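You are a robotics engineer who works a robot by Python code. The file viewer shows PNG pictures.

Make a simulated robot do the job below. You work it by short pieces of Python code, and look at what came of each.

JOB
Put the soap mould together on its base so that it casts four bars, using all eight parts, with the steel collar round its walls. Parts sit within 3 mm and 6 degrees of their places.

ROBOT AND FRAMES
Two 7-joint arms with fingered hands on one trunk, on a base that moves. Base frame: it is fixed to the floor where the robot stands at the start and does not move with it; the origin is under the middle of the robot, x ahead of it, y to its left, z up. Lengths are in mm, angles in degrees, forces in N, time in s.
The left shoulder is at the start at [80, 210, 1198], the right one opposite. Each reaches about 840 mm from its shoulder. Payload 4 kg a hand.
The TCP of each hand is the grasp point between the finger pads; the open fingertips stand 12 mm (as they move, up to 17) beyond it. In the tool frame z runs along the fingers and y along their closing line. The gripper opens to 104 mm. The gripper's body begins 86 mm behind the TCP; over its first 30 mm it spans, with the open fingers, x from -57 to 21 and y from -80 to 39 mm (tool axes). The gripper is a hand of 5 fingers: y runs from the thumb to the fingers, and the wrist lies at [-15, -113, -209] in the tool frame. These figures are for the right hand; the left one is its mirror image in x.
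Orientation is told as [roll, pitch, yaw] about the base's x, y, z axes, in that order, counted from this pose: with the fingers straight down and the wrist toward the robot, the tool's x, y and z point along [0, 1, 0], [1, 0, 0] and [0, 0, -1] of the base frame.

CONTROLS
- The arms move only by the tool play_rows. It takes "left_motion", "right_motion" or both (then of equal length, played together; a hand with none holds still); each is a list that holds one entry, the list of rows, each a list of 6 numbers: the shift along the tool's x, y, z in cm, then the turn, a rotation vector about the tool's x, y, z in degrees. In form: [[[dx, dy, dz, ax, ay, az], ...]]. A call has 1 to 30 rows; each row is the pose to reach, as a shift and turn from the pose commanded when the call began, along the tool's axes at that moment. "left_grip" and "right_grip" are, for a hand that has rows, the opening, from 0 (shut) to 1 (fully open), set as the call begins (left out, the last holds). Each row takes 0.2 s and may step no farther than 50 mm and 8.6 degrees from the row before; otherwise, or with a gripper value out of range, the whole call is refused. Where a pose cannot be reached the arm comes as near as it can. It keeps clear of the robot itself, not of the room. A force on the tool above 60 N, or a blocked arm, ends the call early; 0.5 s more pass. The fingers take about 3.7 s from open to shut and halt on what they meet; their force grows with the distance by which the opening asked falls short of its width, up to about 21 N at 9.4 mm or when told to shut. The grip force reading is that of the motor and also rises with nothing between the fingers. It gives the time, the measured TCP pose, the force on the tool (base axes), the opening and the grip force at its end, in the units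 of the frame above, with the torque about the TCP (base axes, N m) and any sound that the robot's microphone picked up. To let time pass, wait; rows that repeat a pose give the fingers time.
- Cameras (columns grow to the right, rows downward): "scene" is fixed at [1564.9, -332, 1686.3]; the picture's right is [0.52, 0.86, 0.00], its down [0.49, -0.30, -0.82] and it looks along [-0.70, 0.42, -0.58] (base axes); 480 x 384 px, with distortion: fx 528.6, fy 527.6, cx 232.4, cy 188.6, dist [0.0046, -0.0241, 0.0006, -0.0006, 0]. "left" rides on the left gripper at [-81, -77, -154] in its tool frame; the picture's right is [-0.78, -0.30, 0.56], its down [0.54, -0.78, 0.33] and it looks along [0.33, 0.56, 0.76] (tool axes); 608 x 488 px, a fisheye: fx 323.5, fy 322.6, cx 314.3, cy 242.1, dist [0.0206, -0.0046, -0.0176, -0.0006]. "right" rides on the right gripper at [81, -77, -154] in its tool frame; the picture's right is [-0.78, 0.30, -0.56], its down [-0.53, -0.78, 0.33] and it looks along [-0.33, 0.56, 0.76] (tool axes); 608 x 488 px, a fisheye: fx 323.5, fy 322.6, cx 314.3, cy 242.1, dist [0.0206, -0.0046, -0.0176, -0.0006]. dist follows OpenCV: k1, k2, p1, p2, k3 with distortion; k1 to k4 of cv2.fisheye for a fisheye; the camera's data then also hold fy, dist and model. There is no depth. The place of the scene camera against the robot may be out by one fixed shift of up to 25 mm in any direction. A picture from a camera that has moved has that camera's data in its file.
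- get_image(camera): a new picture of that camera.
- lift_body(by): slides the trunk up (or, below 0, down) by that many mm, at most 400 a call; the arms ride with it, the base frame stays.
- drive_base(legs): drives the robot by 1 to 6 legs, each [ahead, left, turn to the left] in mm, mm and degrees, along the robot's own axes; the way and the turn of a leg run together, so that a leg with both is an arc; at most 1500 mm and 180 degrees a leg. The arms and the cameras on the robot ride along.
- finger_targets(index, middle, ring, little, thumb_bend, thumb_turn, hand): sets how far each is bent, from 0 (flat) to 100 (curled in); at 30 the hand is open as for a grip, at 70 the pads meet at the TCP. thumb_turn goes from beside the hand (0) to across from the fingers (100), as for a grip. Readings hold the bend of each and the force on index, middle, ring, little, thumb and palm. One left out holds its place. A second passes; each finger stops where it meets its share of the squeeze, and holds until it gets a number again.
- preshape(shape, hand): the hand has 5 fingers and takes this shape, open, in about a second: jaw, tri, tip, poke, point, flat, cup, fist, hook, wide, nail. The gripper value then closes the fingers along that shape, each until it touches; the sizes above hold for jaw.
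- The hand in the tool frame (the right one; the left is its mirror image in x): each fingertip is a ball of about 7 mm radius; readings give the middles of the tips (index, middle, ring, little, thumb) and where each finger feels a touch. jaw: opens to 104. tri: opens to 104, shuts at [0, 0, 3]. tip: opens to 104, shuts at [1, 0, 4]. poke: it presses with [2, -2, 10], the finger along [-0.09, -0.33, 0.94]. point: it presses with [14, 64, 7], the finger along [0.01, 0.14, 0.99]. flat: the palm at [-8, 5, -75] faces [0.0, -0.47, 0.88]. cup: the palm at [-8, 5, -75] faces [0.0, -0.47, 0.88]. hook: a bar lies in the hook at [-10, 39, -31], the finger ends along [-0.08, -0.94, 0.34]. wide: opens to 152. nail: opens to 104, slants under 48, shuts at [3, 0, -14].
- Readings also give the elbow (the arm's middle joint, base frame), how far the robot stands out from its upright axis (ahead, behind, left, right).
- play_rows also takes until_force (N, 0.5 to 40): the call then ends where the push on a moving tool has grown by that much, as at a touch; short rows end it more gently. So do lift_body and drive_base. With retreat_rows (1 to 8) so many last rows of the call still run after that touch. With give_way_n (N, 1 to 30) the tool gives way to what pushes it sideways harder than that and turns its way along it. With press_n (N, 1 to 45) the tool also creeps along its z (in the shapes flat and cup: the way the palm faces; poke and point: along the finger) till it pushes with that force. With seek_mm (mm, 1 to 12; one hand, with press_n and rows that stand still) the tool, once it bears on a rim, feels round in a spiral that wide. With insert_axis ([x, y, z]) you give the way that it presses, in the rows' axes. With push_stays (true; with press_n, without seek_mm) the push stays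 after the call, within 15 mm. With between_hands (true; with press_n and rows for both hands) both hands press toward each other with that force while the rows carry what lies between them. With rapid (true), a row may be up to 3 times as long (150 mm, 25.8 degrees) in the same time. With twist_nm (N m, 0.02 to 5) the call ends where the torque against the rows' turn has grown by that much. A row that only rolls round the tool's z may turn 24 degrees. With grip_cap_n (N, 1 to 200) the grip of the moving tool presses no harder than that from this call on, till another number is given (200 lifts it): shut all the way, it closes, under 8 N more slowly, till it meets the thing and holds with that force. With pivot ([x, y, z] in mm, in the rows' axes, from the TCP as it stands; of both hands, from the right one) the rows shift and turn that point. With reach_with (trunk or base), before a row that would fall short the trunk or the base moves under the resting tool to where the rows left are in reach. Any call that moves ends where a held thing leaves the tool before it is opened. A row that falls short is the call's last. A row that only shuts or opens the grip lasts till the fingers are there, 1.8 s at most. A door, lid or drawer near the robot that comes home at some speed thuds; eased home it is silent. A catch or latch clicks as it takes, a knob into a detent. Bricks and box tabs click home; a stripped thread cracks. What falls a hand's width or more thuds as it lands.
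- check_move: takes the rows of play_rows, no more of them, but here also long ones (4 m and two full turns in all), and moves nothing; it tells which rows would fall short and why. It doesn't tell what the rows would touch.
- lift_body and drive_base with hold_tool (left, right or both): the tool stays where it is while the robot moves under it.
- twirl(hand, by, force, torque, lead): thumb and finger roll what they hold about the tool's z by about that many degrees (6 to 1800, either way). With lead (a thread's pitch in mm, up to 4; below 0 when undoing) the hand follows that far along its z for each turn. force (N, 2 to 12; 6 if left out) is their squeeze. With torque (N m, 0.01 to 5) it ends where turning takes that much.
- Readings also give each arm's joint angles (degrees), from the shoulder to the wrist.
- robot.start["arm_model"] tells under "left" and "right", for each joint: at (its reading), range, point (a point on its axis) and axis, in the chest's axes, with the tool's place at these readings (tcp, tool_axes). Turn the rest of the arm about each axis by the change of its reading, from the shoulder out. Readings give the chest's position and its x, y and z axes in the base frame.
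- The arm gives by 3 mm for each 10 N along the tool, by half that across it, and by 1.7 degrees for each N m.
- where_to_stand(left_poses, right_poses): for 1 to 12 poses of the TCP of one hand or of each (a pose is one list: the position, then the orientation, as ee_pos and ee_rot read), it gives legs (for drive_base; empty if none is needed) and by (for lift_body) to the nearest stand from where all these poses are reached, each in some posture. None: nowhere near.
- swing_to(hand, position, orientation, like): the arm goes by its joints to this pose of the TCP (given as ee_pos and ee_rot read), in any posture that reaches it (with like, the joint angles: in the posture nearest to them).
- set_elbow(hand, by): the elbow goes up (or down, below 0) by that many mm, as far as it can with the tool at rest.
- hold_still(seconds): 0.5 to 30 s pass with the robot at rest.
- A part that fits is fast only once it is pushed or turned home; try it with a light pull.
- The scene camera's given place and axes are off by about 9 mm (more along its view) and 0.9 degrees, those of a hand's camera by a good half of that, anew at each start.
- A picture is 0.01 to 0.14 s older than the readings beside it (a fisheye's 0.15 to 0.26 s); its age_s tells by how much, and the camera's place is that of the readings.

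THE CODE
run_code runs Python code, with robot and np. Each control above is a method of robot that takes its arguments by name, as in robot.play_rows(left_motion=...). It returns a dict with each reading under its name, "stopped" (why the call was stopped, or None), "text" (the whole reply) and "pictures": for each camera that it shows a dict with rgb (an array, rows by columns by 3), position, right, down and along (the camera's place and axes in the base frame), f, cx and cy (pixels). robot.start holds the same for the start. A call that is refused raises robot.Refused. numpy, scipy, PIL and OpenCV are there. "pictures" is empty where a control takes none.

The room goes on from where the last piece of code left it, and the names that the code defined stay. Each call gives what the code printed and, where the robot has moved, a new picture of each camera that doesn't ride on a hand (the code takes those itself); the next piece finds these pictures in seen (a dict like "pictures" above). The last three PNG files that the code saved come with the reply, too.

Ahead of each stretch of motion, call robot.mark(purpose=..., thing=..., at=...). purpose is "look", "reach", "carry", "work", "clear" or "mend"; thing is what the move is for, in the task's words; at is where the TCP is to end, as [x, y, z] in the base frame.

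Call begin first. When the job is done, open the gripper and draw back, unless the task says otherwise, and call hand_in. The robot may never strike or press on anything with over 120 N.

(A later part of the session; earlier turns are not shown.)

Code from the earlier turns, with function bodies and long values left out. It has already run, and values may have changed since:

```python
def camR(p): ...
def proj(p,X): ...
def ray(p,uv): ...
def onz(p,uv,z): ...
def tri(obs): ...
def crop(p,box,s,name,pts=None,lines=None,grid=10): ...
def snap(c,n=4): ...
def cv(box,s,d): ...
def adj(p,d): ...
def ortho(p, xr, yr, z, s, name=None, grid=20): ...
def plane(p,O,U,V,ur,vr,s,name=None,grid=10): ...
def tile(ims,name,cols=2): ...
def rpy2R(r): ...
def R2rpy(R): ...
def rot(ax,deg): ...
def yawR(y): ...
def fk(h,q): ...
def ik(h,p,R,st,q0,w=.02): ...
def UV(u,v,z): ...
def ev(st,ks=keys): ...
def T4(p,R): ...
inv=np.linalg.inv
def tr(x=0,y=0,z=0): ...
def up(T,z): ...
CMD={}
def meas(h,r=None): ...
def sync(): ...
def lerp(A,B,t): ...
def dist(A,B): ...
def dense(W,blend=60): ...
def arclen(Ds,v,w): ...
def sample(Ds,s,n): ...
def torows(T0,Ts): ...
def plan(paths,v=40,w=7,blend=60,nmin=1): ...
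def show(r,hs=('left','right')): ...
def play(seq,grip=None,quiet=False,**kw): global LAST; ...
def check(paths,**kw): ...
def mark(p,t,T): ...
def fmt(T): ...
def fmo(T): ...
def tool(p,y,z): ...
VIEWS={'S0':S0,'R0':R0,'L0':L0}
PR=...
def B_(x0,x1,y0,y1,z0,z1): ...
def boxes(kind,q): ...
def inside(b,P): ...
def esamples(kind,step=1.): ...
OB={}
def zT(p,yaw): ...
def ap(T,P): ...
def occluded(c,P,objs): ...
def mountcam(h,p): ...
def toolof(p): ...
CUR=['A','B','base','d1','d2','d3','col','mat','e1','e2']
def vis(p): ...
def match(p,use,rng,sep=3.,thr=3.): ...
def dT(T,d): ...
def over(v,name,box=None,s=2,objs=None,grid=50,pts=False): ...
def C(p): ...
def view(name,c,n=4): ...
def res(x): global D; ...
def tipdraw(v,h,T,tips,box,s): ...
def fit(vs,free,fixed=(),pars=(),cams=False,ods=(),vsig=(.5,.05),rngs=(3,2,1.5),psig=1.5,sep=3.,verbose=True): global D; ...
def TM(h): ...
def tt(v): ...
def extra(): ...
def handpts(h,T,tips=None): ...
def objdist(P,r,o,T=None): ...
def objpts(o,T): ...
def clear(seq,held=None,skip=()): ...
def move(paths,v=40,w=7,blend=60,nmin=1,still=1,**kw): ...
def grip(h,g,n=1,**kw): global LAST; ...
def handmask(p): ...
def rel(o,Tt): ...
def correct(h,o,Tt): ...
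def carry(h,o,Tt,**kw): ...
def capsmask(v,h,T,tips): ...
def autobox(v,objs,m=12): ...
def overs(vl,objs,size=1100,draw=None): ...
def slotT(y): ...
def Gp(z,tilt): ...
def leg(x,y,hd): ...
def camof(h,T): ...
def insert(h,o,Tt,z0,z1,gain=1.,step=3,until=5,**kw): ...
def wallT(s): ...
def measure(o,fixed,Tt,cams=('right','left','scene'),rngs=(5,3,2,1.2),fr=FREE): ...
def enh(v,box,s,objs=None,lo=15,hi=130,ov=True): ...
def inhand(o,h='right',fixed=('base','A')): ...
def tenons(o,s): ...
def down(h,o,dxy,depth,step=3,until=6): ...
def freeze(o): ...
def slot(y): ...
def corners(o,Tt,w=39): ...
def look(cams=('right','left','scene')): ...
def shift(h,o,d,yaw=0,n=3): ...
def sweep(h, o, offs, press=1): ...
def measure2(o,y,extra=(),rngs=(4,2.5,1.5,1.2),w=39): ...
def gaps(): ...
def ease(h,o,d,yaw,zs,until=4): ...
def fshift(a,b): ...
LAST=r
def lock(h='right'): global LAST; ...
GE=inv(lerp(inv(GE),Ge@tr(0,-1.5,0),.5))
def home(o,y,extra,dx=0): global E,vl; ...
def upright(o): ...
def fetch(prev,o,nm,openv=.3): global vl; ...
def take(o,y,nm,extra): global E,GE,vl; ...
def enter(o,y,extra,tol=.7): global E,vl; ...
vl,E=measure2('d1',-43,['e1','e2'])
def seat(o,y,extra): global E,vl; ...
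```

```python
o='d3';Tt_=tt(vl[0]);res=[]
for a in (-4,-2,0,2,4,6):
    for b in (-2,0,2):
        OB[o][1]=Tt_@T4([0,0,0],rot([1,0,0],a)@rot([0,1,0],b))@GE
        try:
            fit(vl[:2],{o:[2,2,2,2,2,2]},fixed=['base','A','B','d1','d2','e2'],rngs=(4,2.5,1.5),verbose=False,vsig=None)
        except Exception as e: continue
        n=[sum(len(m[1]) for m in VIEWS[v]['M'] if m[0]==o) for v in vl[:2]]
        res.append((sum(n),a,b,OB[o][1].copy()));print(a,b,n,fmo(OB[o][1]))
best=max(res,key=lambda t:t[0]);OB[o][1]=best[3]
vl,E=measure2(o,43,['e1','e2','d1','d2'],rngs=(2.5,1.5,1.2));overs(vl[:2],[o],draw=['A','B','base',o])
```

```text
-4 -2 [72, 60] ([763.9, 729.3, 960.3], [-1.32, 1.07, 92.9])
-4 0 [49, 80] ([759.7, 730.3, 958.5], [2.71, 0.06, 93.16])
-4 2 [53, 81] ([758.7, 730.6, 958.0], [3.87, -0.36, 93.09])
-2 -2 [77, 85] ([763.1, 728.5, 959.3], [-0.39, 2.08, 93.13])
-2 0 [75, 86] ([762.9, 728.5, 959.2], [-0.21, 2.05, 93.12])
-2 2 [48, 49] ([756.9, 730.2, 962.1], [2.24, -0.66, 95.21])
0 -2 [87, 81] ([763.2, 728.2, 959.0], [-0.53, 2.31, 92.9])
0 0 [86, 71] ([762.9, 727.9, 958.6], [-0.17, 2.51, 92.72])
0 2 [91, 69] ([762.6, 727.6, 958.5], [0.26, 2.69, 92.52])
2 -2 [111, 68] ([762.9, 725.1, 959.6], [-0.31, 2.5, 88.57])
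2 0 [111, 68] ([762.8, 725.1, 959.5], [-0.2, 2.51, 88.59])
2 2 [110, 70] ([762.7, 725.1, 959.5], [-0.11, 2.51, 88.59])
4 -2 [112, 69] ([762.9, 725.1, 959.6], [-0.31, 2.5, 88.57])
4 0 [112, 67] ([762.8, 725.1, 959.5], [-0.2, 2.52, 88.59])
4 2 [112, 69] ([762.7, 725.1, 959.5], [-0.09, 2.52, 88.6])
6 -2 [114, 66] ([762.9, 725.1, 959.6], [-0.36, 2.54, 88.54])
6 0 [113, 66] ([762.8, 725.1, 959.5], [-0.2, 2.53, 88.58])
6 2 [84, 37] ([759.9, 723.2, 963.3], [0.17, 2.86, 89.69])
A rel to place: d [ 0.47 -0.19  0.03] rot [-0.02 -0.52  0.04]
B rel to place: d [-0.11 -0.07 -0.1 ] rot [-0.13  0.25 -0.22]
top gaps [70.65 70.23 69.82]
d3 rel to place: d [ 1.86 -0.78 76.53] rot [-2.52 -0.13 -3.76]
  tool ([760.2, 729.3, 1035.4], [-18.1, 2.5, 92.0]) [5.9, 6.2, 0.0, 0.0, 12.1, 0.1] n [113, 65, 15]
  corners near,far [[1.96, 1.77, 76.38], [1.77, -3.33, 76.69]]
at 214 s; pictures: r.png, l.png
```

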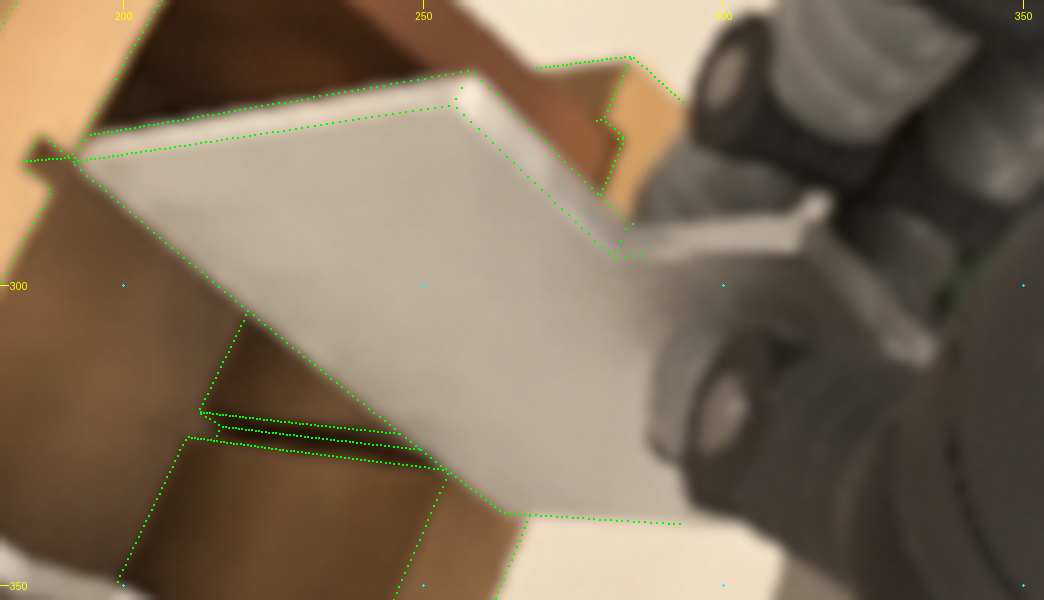

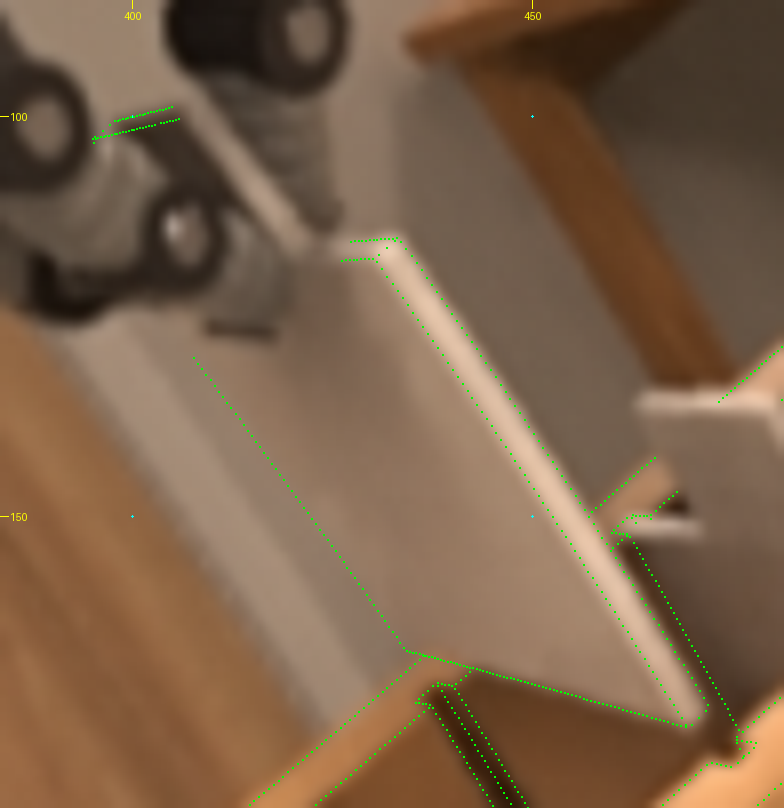

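```python
CMD['right']=lerp(CMD['right'],tt(vl[0]),.3)
ok=seat('d3',43,['e1','e2','d1','d2'])
```

```text
A rel to place: d [ 0.45 -0.22  0.03] rot [-0.02 -0.51  0.07]
B rel to place: d [-0.11 -0.05 -0.11] rot [-0.14  0.24 -0.12]
top gaps [70.55 70.25 69.94]
d3 rel to place: d [ 0.89 -2.51 72.04] rot [-4.52 -1.4   0.01]
  tool ([757.9, 725.6, 1031.2], [-19.2, 1.2, 96.1]) [5.9, 6.2, 0.0, 0.1, 12.1, 0.1] n [65, 47, 13]
  corners near,far [[0.9, -2.55, 71.08], [0.87, -2.47, 73.01]]
F [0.03, -0.08, 0.23] None
A rel to place: d [ 0.47 -0.16  0.03] rot [-0.03 -0.58  0.12]
B rel to place: d [-0.1  -0.11 -0.13] rot [-0.15  0.21 -0.12]
top gaps [70.59 70.21 69.83]
d3 rel to place: d [ 1.47  0.24 72.04] rot [-4.47  0.01  0.48]
  tool ([756.6, 728.2, 1031.4], [-19.2, 1.3, 96.1]) [5.9, 6.1, 0.0, 0.1, 12.1, 0.1] n [87, 44, 13]
  corners near,far [[1.47, -0.09, 72.05], [1.47, 0.57, 72.03]]
F [0.39, 0.12, -0.41] None
A rel to place: d [ 0.41 -0.15  0.  ] rot [-0.03 -0.64  0.  ]
B rel to place: d [-0.06  0.   -0.15] rot [-0.17  0.02 -0.2 ]
top gaps [70.59 70.26 69.93]
d3 rel to place: d [ 1.6  -0.12 71.74] rot [-4.14  2.06  1.3 ]
  tool ([755.6, 728.0, 1030.4], [-19.2, 1.2, 95.6]) [5.9, 6.3, 0.0, 0.0, 12.1, 0.1] n [72, 41, 6]
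  corners near,far [[1.63, -0.95, 73.16], [1.57, 0.71, 70.32]]
None
at 217 s; pictures: scene, r.png, l.png
```

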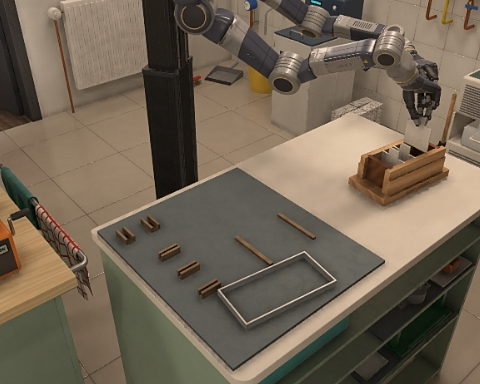

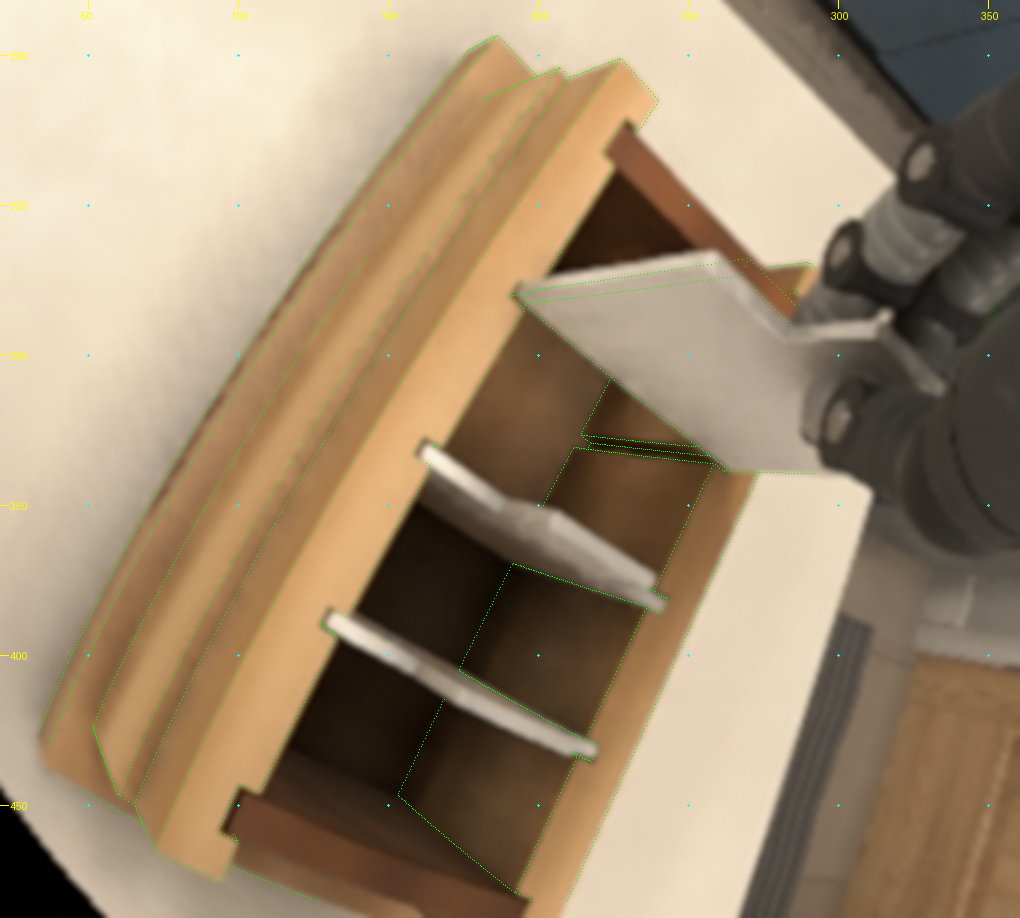

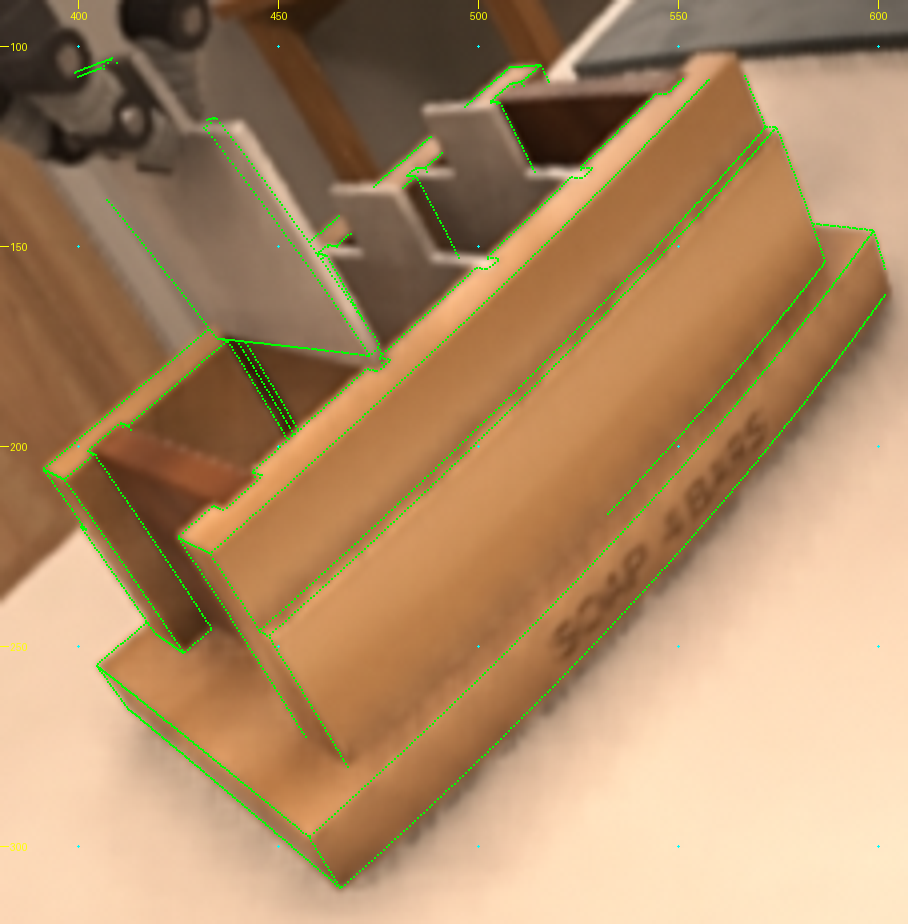

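```python
GE=inv(Tt_)@best[3];print(fmt(inv(GE)))
OB[o][1]=tt(vl[0])@GE;rel(o,slot(43));corners(o,slot(43),39)
fit(vl[:2],{o:[.7,.7,.7,.5,.5,.5]},fixed=['base','A','B','d1','d2','e2'],rngs=(1.5,1.2),verbose=True)
rel(o,slot(43));E=corners(o,slot(43),39);print(fmt(inv(inv(tt(vl[0]))@OB[o][1])),[sum(len(m[1]) for m in VIEWS[v]['M'] if m[0]==o) for v in vl])
overs(vl[:2],[o],draw=['A','B','base',o])
```

```text
([0.9, 2.4, 76.0], [-17.9, 0.0, 3.5])
d3 rel to place: d [-8.200e-01  7.000e-02  7.159e+01] rot [-1.08 -1.37 -0.18]
  corners near,far [[-0.81, 0.18, 70.65], [-0.83, -0.05, 72.53]]
n {'R74': 1146, 'L74': 744} med 0.21
d3 ([760.1, 726.0, 954.1], [-1.33, 1.19, 92.02]) sd [0.22 0.11 0.24 0.15 0.25 0.16]
R74 [-1.11  0.99 -0.01 -0.02 -0.03 -0.1 ]
L74 [ 1.02 -1.25 -0.37  0.03  0.08 -0.  ]
d3 rel to place: d [-0.62  0.18 71.12] rot [-1.2  -1.32 -0.25]
  corners near,far [[-0.6, 0.34, 70.21], [-0.63, 0.01, 72.02]]
([0.6, 2.7, 76.5], [-18.0, -0.1, 3.5]) [115, 74, 6]
at 217 s; pictures: r.png, l.png
```

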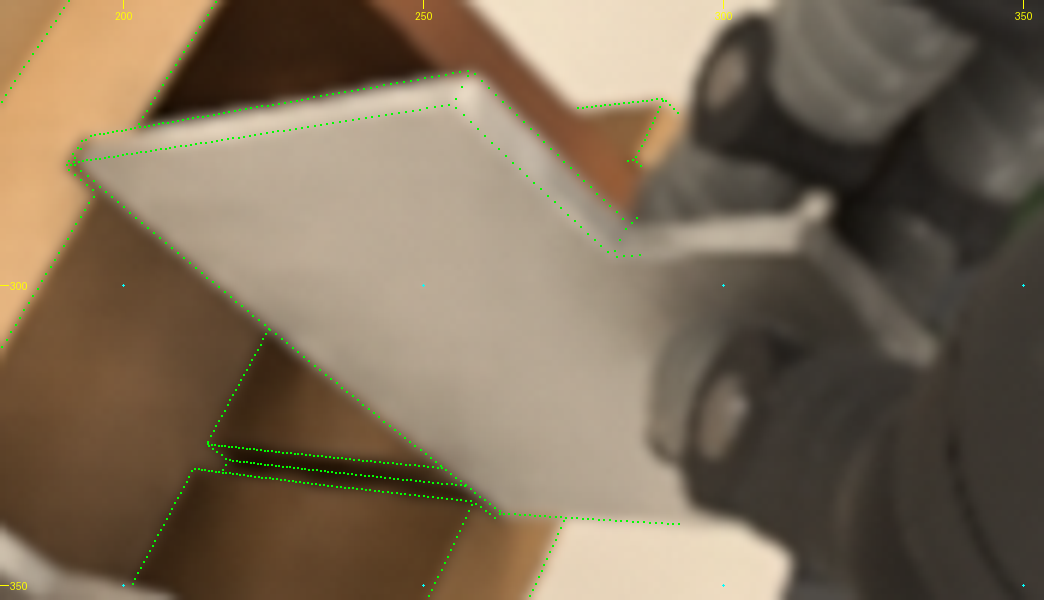

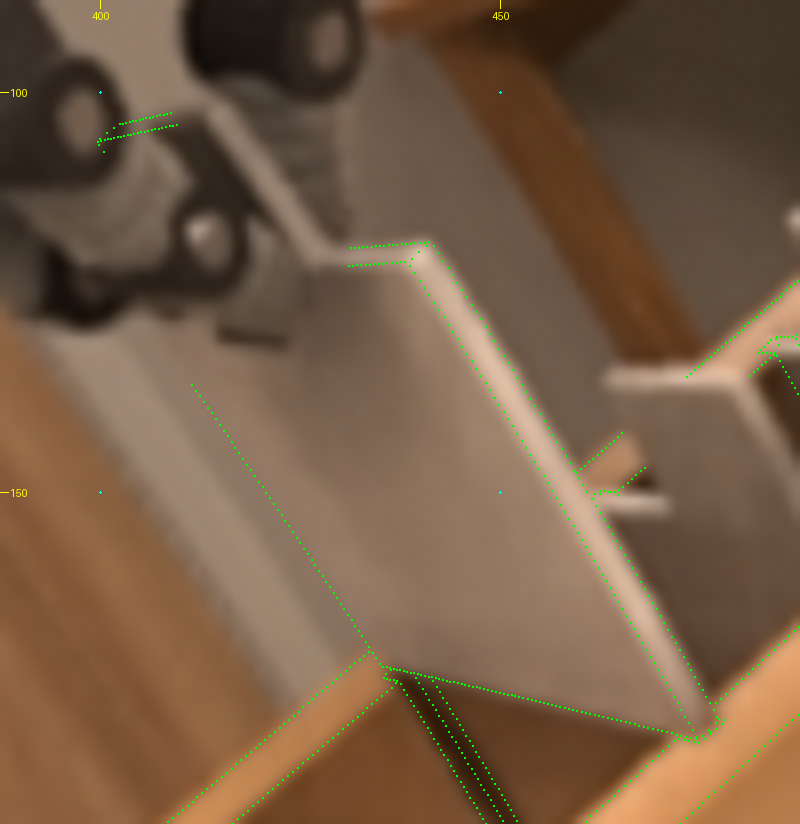

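```python
GE=lerp(GE,inv(tt(vl[0]))@OB[o][1],.5)
def measure2(o,y,extra=(),rngs=(2,1.5,1.2),w=39):
    prev={c:[v for v in VIEWS if v[0]==c][-1] for c in 'L'};vl=look();VIEWS[vl[1]]['d']=VIEWS[prev['L']]['d'].copy()
    fit(vl,{},fixed=['base','A','B'],rngs=(4,2.5),verbose=False);OB[o][1]=tt(vl[0])@GE
    fit(vl,{o:[.8,.8,.7,.6,.6,.6],'A':[.3,.5,.1,.05,.6,.3],'B':[.3,.5,.1,.05,.6,.3]},fixed=['base',*extra],rngs=rngs,verbose=False)
    rel('A',wallT(1));rel('B',wallT(-1));gaps();rel(o,slot(y));print('  tool',fmt(tt(vl[0])),LAST['right_finger forces'],'n',[sum(len(m[1]) for m in VIEWS[v]['M'] if m[0]==o) for v in vl]);return vl,corners(o,slot(y),w)
ex=['e1','e2','d1','d2']
ok=enter(o,43,ex);print(ok)
if ok: home(o,43,ex)
overs(vl[:2],['A','B','base',o])
```

```text
t 218.3 stopped: None {'right_touch': [[9.2, 0.2, 1.9], [-9.7, 0.3, 3.4], None, None, [0.3, -4.4, 3.4]], "right joints allow a turn about the tool's z of": [150.0, -50.0]}
right pos [756.0, 728.5, 1022.0] rot [-19.1, 1.0, 95.6] F [0.4, -0.5, -0.8] M [-0.04, 0.01, 0.01] w 1.8 ff [5.9, 6.2, 0.1, 0.0, 12.1, 0.0] 
   tips [[8.3, 6.1, 3.0], [-9.8, 5.5, 4.0], [-25.9, -6.2, -63.6], [-36.4, -9.1, -67.9], [-0.1, -9.6, 2.4]] 
   q [-13.5, 58.0, 30.9, 58.6, 0.4, -80.9, -73.7] elbow [459.5, 499.9, 1109.5]
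A rel to place: d [ 0.41 -0.18 -0.01] rot [-0.03 -0.6   0.07]
B rel to place: d [-0.11 -0.06 -0.16] rot [-0.17  0.13 -0.18]
top gaps [70.63 70.23 69.84]
d3 rel to place: d [-0.    0.2  63.49] rot [-1.13 -1.43 -0.18]
  tool ([756.1, 728.1, 1023.2], [-19.2, 1.3, 95.6]) [5.9, 6.2, 0.1, 0.0, 12.1, 0.0] n [89, 57, 9]
  corners near,far [[0.01, 0.31, 62.51], [-0.01, 0.09, 64.47]]
True
resync right [4.2 0.6]
t 222.2 stopped: stopped in row 17 (right hand): the force on the tool changed by as much as was asked; the commanded pose now lies on the row's line, as far along as the tool got {'right_touch': [[9.1, 1.3, 3.0], [-10.3, -0.1, 3.7], None, None, [-1.3, -4.0, 2.5]], "right joints allow a turn about the tool's z of": [140.0, -40.0], 'stopped in row 17 (right hand)': "the force on the tool changed by as much as was asked; the commanded pose now lies on the row's line, as far along as the tool got"}
right pos [758.3, 727.3, 960.9] rot [-18.1, -0.4, 95.7] F [0.3, -0.3, 0.5] M [0.04, 0.0, 0.02] w 1.8 ff [6.3, 6.5, 0.0, 0.0, 12.6, 0.0] 
   tips [[8.7, 5.1, 3.2], [-9.8, 5.5, 4.0], [-25.9, -6.2, -63.6], [-36.4, -9.1, -67.9], [-0.1, -9.6, 2.4]] 
   q [-12.5, 53.0, 32.3, 54.3, 4.5, -73.2, -77.1] elbow [451.4, 485.9, 1089.4]
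A rel to place: d [ 0.22 -0.16 -0.07] rot [-0.02 -0.64 -0.  ]
B rel to place: d [-0.05 -0.07 -0.15] rot [-0.18  0.   -0.22]
top gaps [70.43 70.08 69.73]
d3 rel to place: d [0.18 0.09 0.67] rot [ 0.2   0.12 -0.44]
  tool ([758.1, 726.7, 959.2], [-18.1, -0.3, 95.5]) [6.3, 6.5, 0.0, 0.0, 12.6, 0.0] n [36, 6, 0]
  corners near,far [[0.18, 0.39, 0.75], [0.18, -0.21, 0.59]]
at 222 s; pictures: scene, r.png, l.png
```

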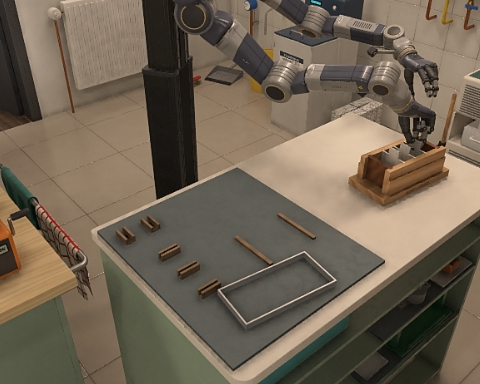

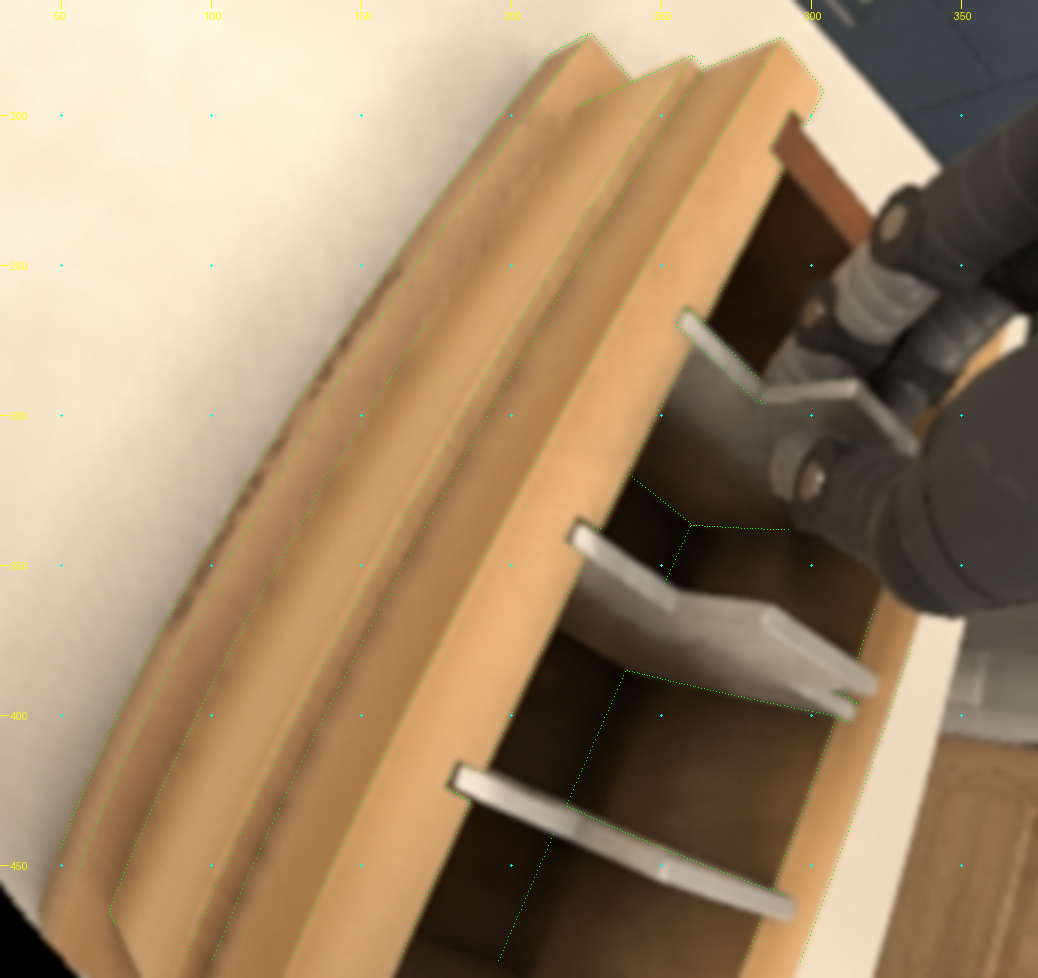

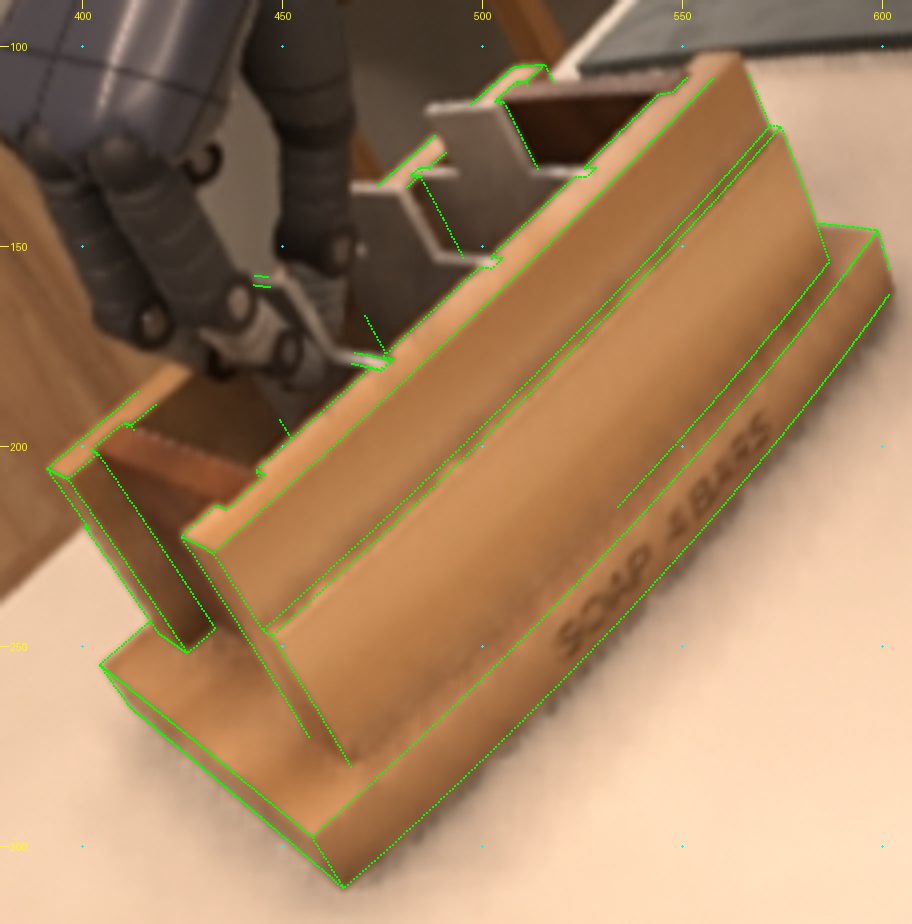

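```python
OB['d3'][1]=slot(43)
OB['col'][1][2,3]=868.7
Gc=T4([0,5,10.],yawR(0))
Tg=OB['col'][1]@Gc;Tc=up(OB['base'][1],45.7);Tp=Tc@Gc
print(fmt(Tg),fmt(Tp),CUR)
U=meas('right').copy();U[2,3]=1030
seq=[U,T4([830,380,1040],yawR(45)@rot([0,1,0],-8)),up(Tg,90),Tg,up(Tg,100),T4([850,400,1020],yawR(1.5)),up(Tp,75),Tp,up(Tp,100)]
r=robot.check_move(right_motion=[torows(CMD['right'],seq)]);print(r['text'])
print([ (j['range']) for j in robot.start['arm_model']['right']['joints']] if 'joints' in robot.start['arm_model']['right'] else robot.start['arm_model']['right'])
```

```text
([939.0, 151.8, 878.7], [-0.0, -0.0, 0.5]) ([762.5, 687.9, 938.7], [-0.0, -0.0, 2.6]) ['A', 'B', 'base', 'd1', 'd2', 'd3', 'col', 'e1', 'e2']
every row is in reach
right fingertips at the last pose, as now bent (base frame): [[767.0, 696.0, 1035.0], [767.0, 678.0, 1034.0], [757.0, 663.0, 1102.0], [755.0, 652.0, 1106.0], [753.0, 688.0, 1036.0]]
{'at': [-31.73, 67.49, 14.4, 87.78, -29.03, -114.46, 0.17], 'range': [[-107.0, 107.0], [-66.0, 124.0], [-147.0, 147.0], [2.0, 147.0], [-164.0, 164.0], [-115.0, 115.0], [-172.0, 172.0]], 'point': [[76.8, -212.0, 70.0], [77.0, -211.9, 0.0], [147.8, -168.1, -34.3], [304.1, -65.6, -132.0], [334.3, -75.2, -39.2], [431.0, -75.0, 140.4], [473.4, -75.0, 84.7]], 'axis': [[0.0025, 0.0016, -1.0], [0.5259, -0.8505, 0.0], [0.7867, 0.4864, -0.3802], [0.429, -0.8735, -0.2301], [0.4741, 0.001, 0.8804], [0.0019, -1.0, 0.0001], [0.6051, 0.0011, -0.7962]], 'slides': [False, False, False, False, False, False, False], 'tcp': [545.3, -59.7, -68.3], 'tool_axes': [[0.0005, 1.0, 0.0017], [1.0, -0.0005, 0.0041], [0.0041, 0.0017, -1.0]]}
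at 222 s; pictures: scene
```

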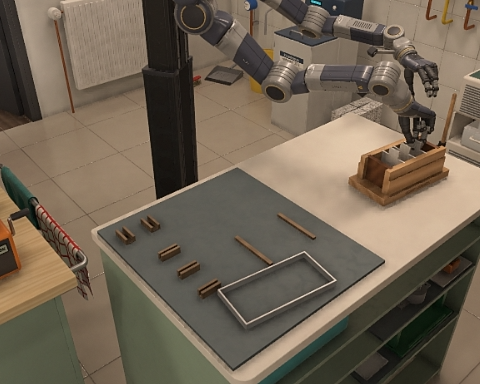

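```python
mark('clear','third divider',up(CMD['right'],70));r=grip('right',.14)
if max(r['right_finger forces'])<1.5:
    CMD['right']=meas('right');U=CMD['right'].copy();U[2,3]=1050
    path={'right':[U,T4([830,380,1040],yawR(45)@rot([0,1,0],-8)),up(Tg,100),up(Tg,36)]};kw=dict(v=45,w=8,blend=60)
    clear(plan(path,**kw));r=check(path,**kw)
    if 'every row' in r['text']:
        mark('reach','steel collar',Tg);r=move(path,still=0,grip={'right':1.},grip_cap_n=200,**kw)
        if not r['stopped']:
            LAST=robot.preshape(shape='wide',hand='right');show(LAST,['right']);print(LAST['right_bend'])
            vl=look();fit([vl[0],vl[2]],{},fixed=['col'],rngs=(6,4,2),verbose=True);over(vl[0],'r.png');over(vl[1],'l.png',(380,80,608,320),4);print(fmt(tt(vl[0])),fmt(CMD['right']))
```

```text
t 223.7 stopped: None {'left_mean force': [-0.12, -0.01, 0.1], 'right_mean force': [0.0, 0.22, 0.59], "right joints allow a turn about the tool's z of": [140.0, -40.0]}
right pos [758.2, 726.0, 960.5] rot [-18.0, -0.4, 95.7] F [0.4, 0.1, 0.2] M [0.0, -0.02, 0.0] w 16.3 ff [0.0, 0.0, 0.0, 0.0, 0.0, 0.0] 
   tips [[9.4, 14.0, 3.9], [-9.0, 14.5, 4.9], [-25.2, -7.1, -57.4], [-36.3, -9.4, -62.9], [-0.5, -15.2, 3.0]] 
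   q [-12.5, 53.0, 32.3, 54.3, 4.5, -73.1, -77.1] elbow [451.4, 485.9, 1089.4]
clear 19 {'right-A': (27.7, 0), 'right-B': (21.7, 0), 'right-d2': (14.9, 0), 'right-d3': (4.9, 0), 'right-e2': (20.6, 0), 'right-table': (34.8, 18), 'right-col': (33.6, 18)}
19 rows: every row is in reach
right fingertips at the last pose, as now bent (base frame): [[952.0, 163.0, 911.0], [953.0, 145.0, 910.0], [932.0, 128.0, 971.0], [930.0, 117.0, 977.0], [924.0, 153.0, 911.0]]
t 228.0 stopped: None {"right joints allow a turn about the tool's z of": [70.0, -30.0]}
right pos [939.3, 151.4, 914.1] rot [0.1, 0.2, 0.7] F [1.1, -0.3, 0.5] M [-0.01, -0.01, -0.01] w 96.9 ff [0.0, 0.0, 0.0, 0.0, 0.0, 0.1] 
   tips [[8.8, 59.4, 2.8], [-8.2, 59.3, 4.5], [-24.8, -7.3, -55.1], [-36.8, -7.5, -61.9], [-0.3, -60.9, 1.3]] 
   q [42.4, 60.1, 50.2, 39.0, -19.4, -57.5, -39.0] elbow [573.0, 297.7, 1120.6]
t 229.2 stopped: None {}
right pos [939.3, 151.9, 913.7] rot [0.1, 0.2, 0.7] F [0.4, 0.7, 0.5] M [0.04, -0.02, 0.02] w 151.3 ff [0.0, 0.1, 0.0, 0.0, 0.0, 0.1] 
   tips [[6.4, 81.9, -14.2], [-11.0, 82.4, -11.7], [-27.8, 73.6, -12.2], [-45.6, 69.6, -28.9], [-0.2, -83.1, -14.1]] 
   q [42.4, 60.1, 50.2, 39.0, -19.4, -57.4, -39.0] elbow [573.0, 297.7, 1120.6]
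[15.0, 16.0, 21.0, 13.0, 0.0, 100.0]
n {'R77': 650, 'S77': 105} med 0.16
R77 [ 0.65  1.13 -0.12  0.06 -0.   -0.01]
([938.6, 151.5, 912.9], [0.1, 0.3, 0.7]) ([939.0, 151.8, 914.7], [-0.0, -0.0, 0.5])
at 229 s; pictures: scene, r.png, l.png
```

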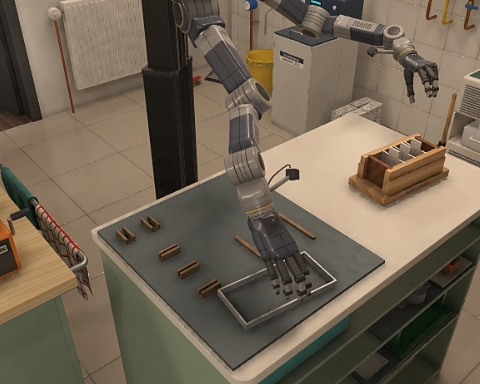

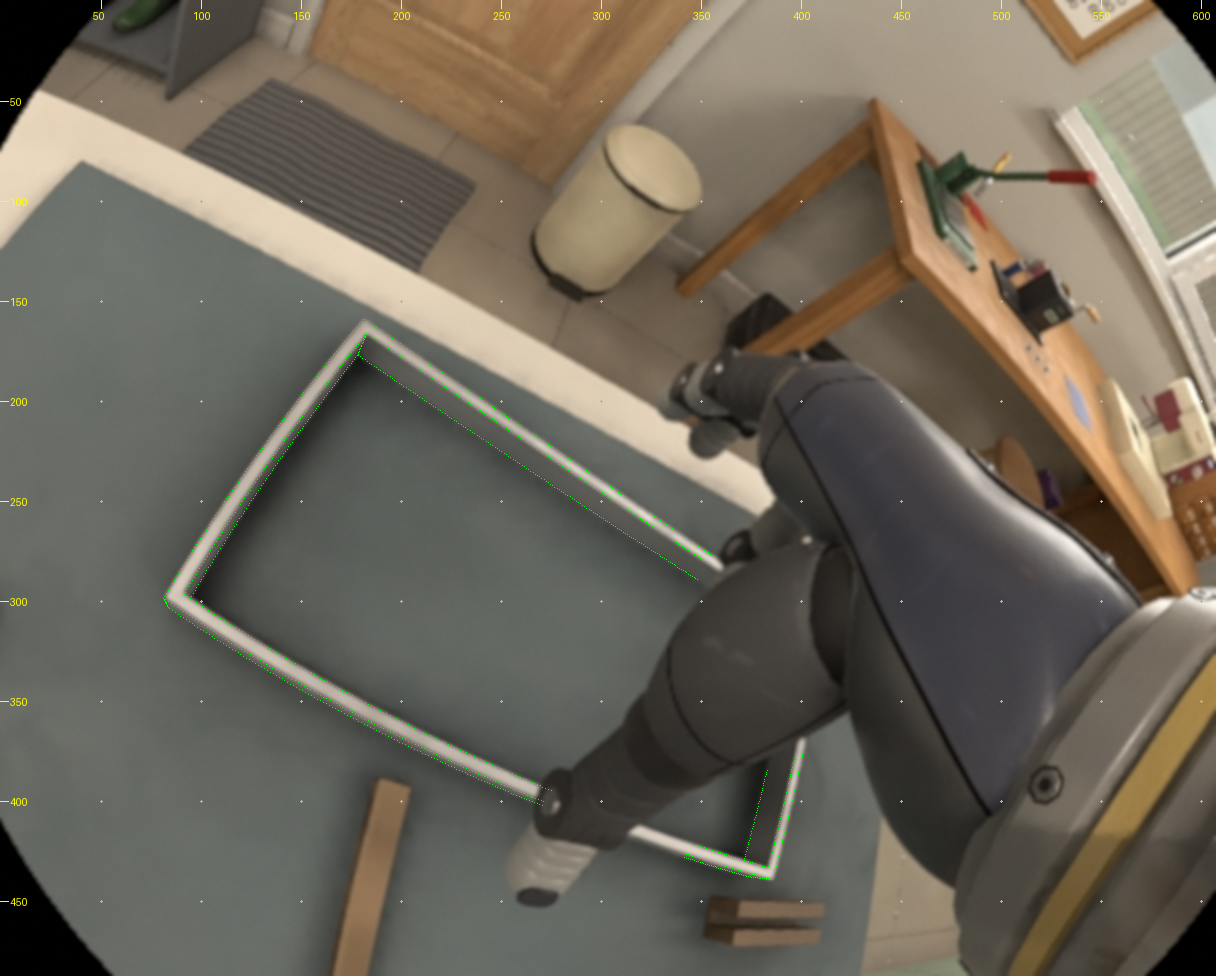

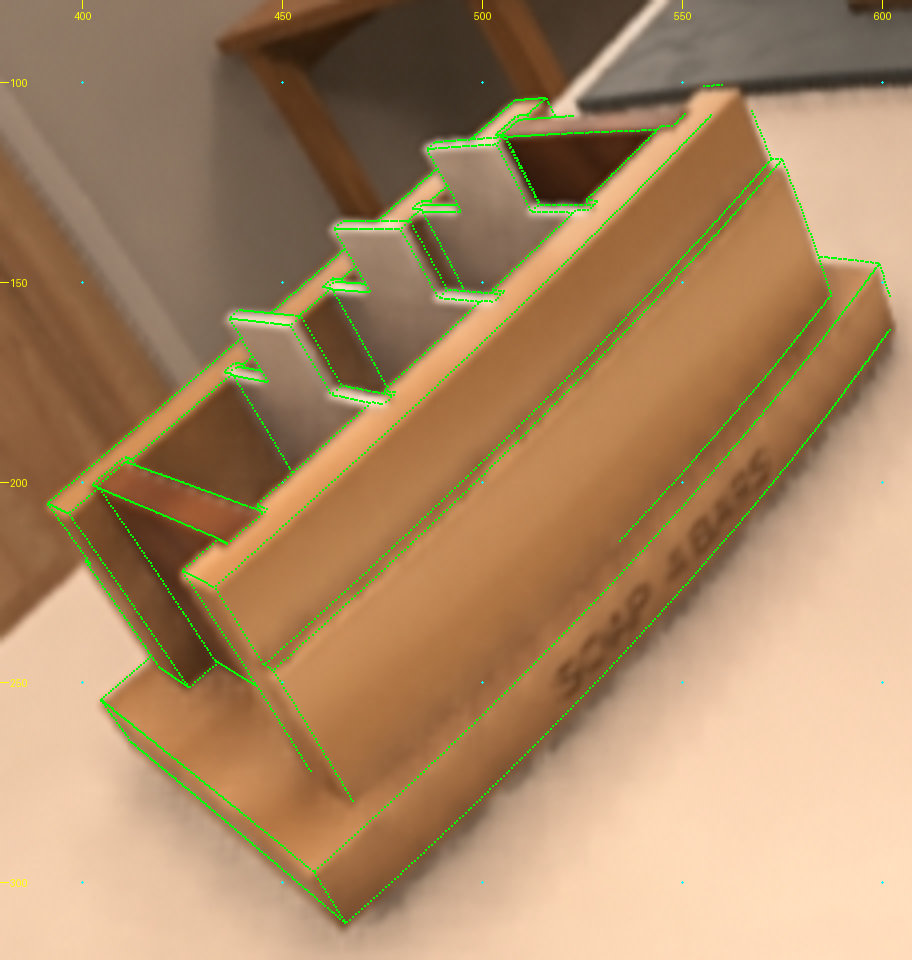

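```python
freeze('col')
CMD['right']=lerp(tt(vl[0]),meas('right'),.3)
Tg=OB['col'][1]@T4([0,5,10.6],yawR(0))
r=move({'right':[Tg]},v=10,still=2,grip={'right':.8});print(LAST['right_bend'])
vl=look(('right','scene'));fit(vl,{},fixed=['col'],rngs=(6,4,2),verbose=True);over(vl[0],'r.png');print(fmt(tt(vl[0])),fmt(CMD['right']));print(ap(tt(vl[0]),np.array(LAST['right_fingertips'])).round(1))
over(vl[1],'s.png',(200,220,360,350),6)
```

```text
t 231.7 stopped: None {'left_mean force': [-0.17, -0.03, 0.12], 'right_mean force': [0.14, 0.0, 0.02], "right joints allow a turn about the tool's z of": [70.0, -30.0]}
right pos [938.8, 153.5, 880.3] rot [-0.1, -0.2, 0.2] F [-0.1, 0.0, 0.2] M [0.0, -0.01, 0.0] w 121.7 ff [0.0, 0.1, 0.0, 0.0, 0.1, 0.0] 
   tips [[6.4, 67.4, -1.5], [-11.3, 67.8, -0.8], [-28.2, 67.7, -5.9], [-42.9, 65.1, -25.4], [0.4, -69.4, -2.4]] 
   q [43.4, 58.0, 50.2, 35.0, -18.4, -51.8, -39.2] elbow [568.4, 298.1, 1112.4]
[26.0, 25.0, 24.0, 19.0, 0.0, 98.0]
n {'R78': 867, 'S78': 92} med 0.22
R78 [ 0.53  1.47  1.26 -0.02  0.01 -0.01]
([938.7, 151.4, 878.9], [-0.1, 0.0, 0.2]) ([939.0, 151.8, 879.3], [-0.0, -0.0, 0.5])
[[1006.1  158.1  880.4]
 [1006.5  140.4  879.8]
 [1006.5  123.5  884.9]
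 [1004.   108.8  904.5]
 [ 869.3  151.5  881.4]]
at 232 s; pictures: scene, r.png, s.png
```

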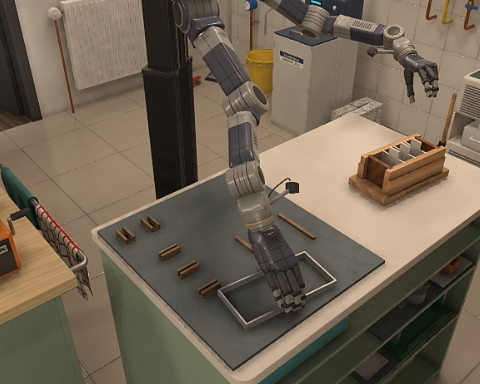

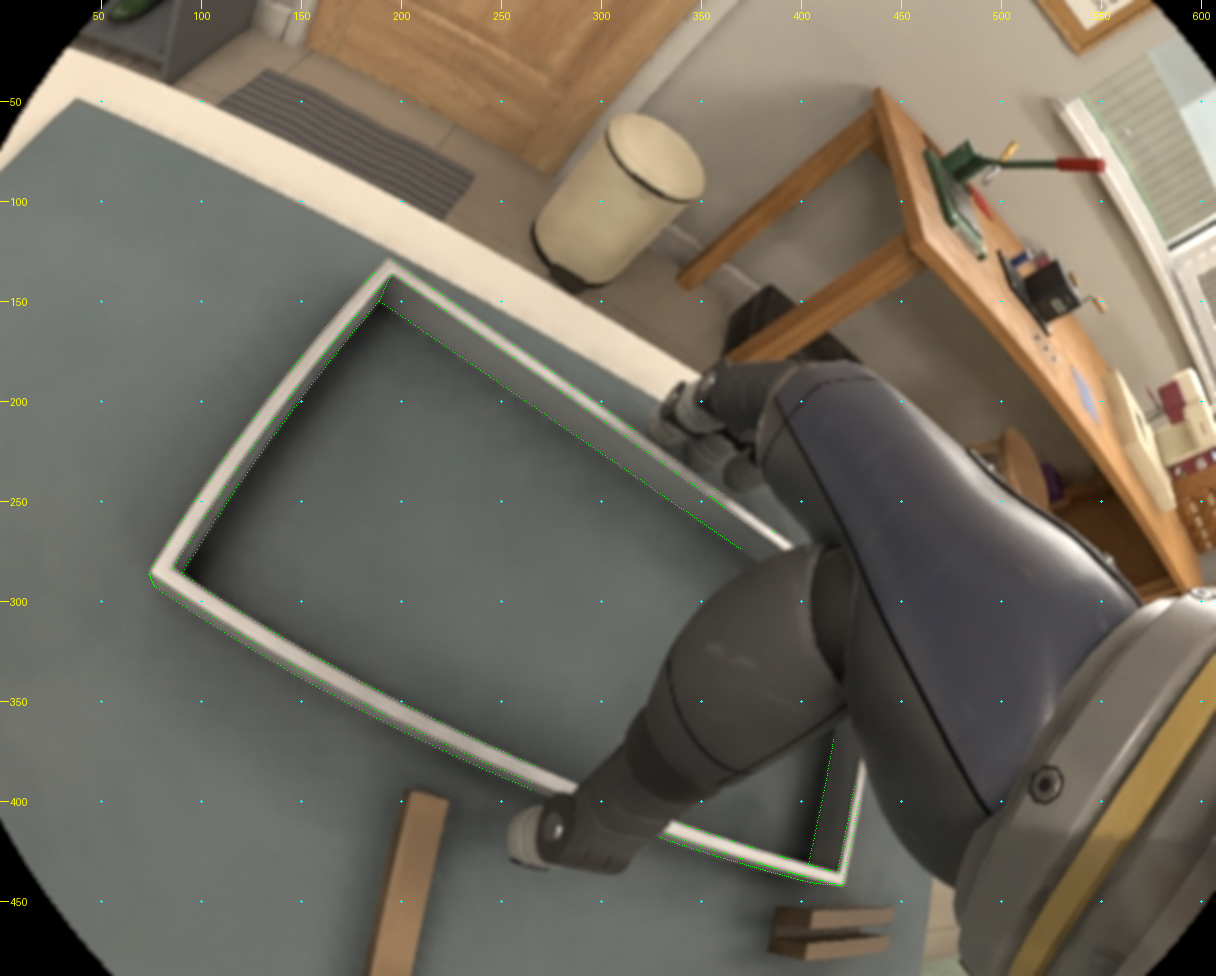

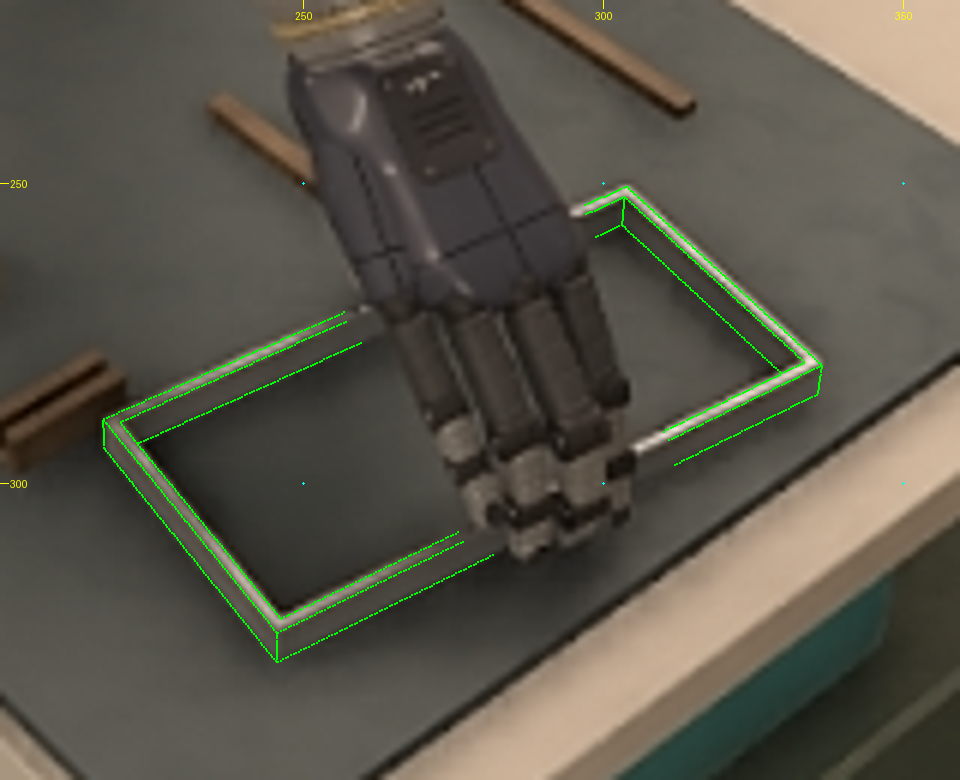

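```python
T1=up(CMD['right'],-1.6)
r=play({'right':[T1]*6},grip={'right':0.});print(LAST['right_bend'],LAST.get('right_grip_force'))
vl=look(('right','scene'));fit(vl,{},fixed=['col'],rngs=(6,4,2),verbose=True);over(vl[0],'r.png');print(fmt(tt(vl[0])),fmt(CMD['right']));print(ap(tt(vl[0]),np.array(LAST['right_fingertips'])).round(1))
over(vl[1],'s.png',(200,220,360,350),6)
```

```text
t 233.2 stopped: None {'left_mean force': [-0.17, -0.1, -0.16], 'right_mean force': [-0.79, 0.21, 1.78], 'right_touch': [[5.4, 57.1, -4.9], [-11.7, 56.5, 3.3], [-28.3, 57.7, -2.4], None, [0.9, -53.3, -3.5]], "right joints allow a turn about the tool's z of": [70.0, -30.0]}
right pos [938.5, 153.4, 881.0] rot [-0.1, 0.0, 0.4] F [-2.0, -0.6, 3.6] M [0.02, 0.24, 0.07] w 99.4 ff [14.5, 6.9, 3.8, 0.1, 28.0, 0.0] 
   tips [[6.1, 62.5, 0.6], [-10.7, 62.3, 3.6], [-27.9, 62.7, -1.4], [-43.0, 53.6, -16.6], [0.1, -60.0, 1.1]] 
   q [43.6, 58.1, 50.1, 34.7, -18.4, -51.8, -39.2] elbow [568.3, 296.3, 1111.4]
[28.0, 29.0, 28.0, 35.0, 36.0, 97.0] None
n {'R79': 818, 'S79': 90} med 0.23
R79 [ 0.31  0.83  1.09  0.09 -0.01 -0.09]
([937.1, 153.1, 879.4], [-0.1, 0.1, 0.5]) ([939.0, 151.8, 877.7], [-0.0, -0.0, 0.5])
[[ 999.5  159.7  878.7]
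 [ 999.5  142.8  875.7]
 [1000.   125.7  880.7]
 [ 991.1  110.5  896. ]
 [ 877.1  152.7  878.5]]
at 233 s; pictures: scene, r.png, s.png
```

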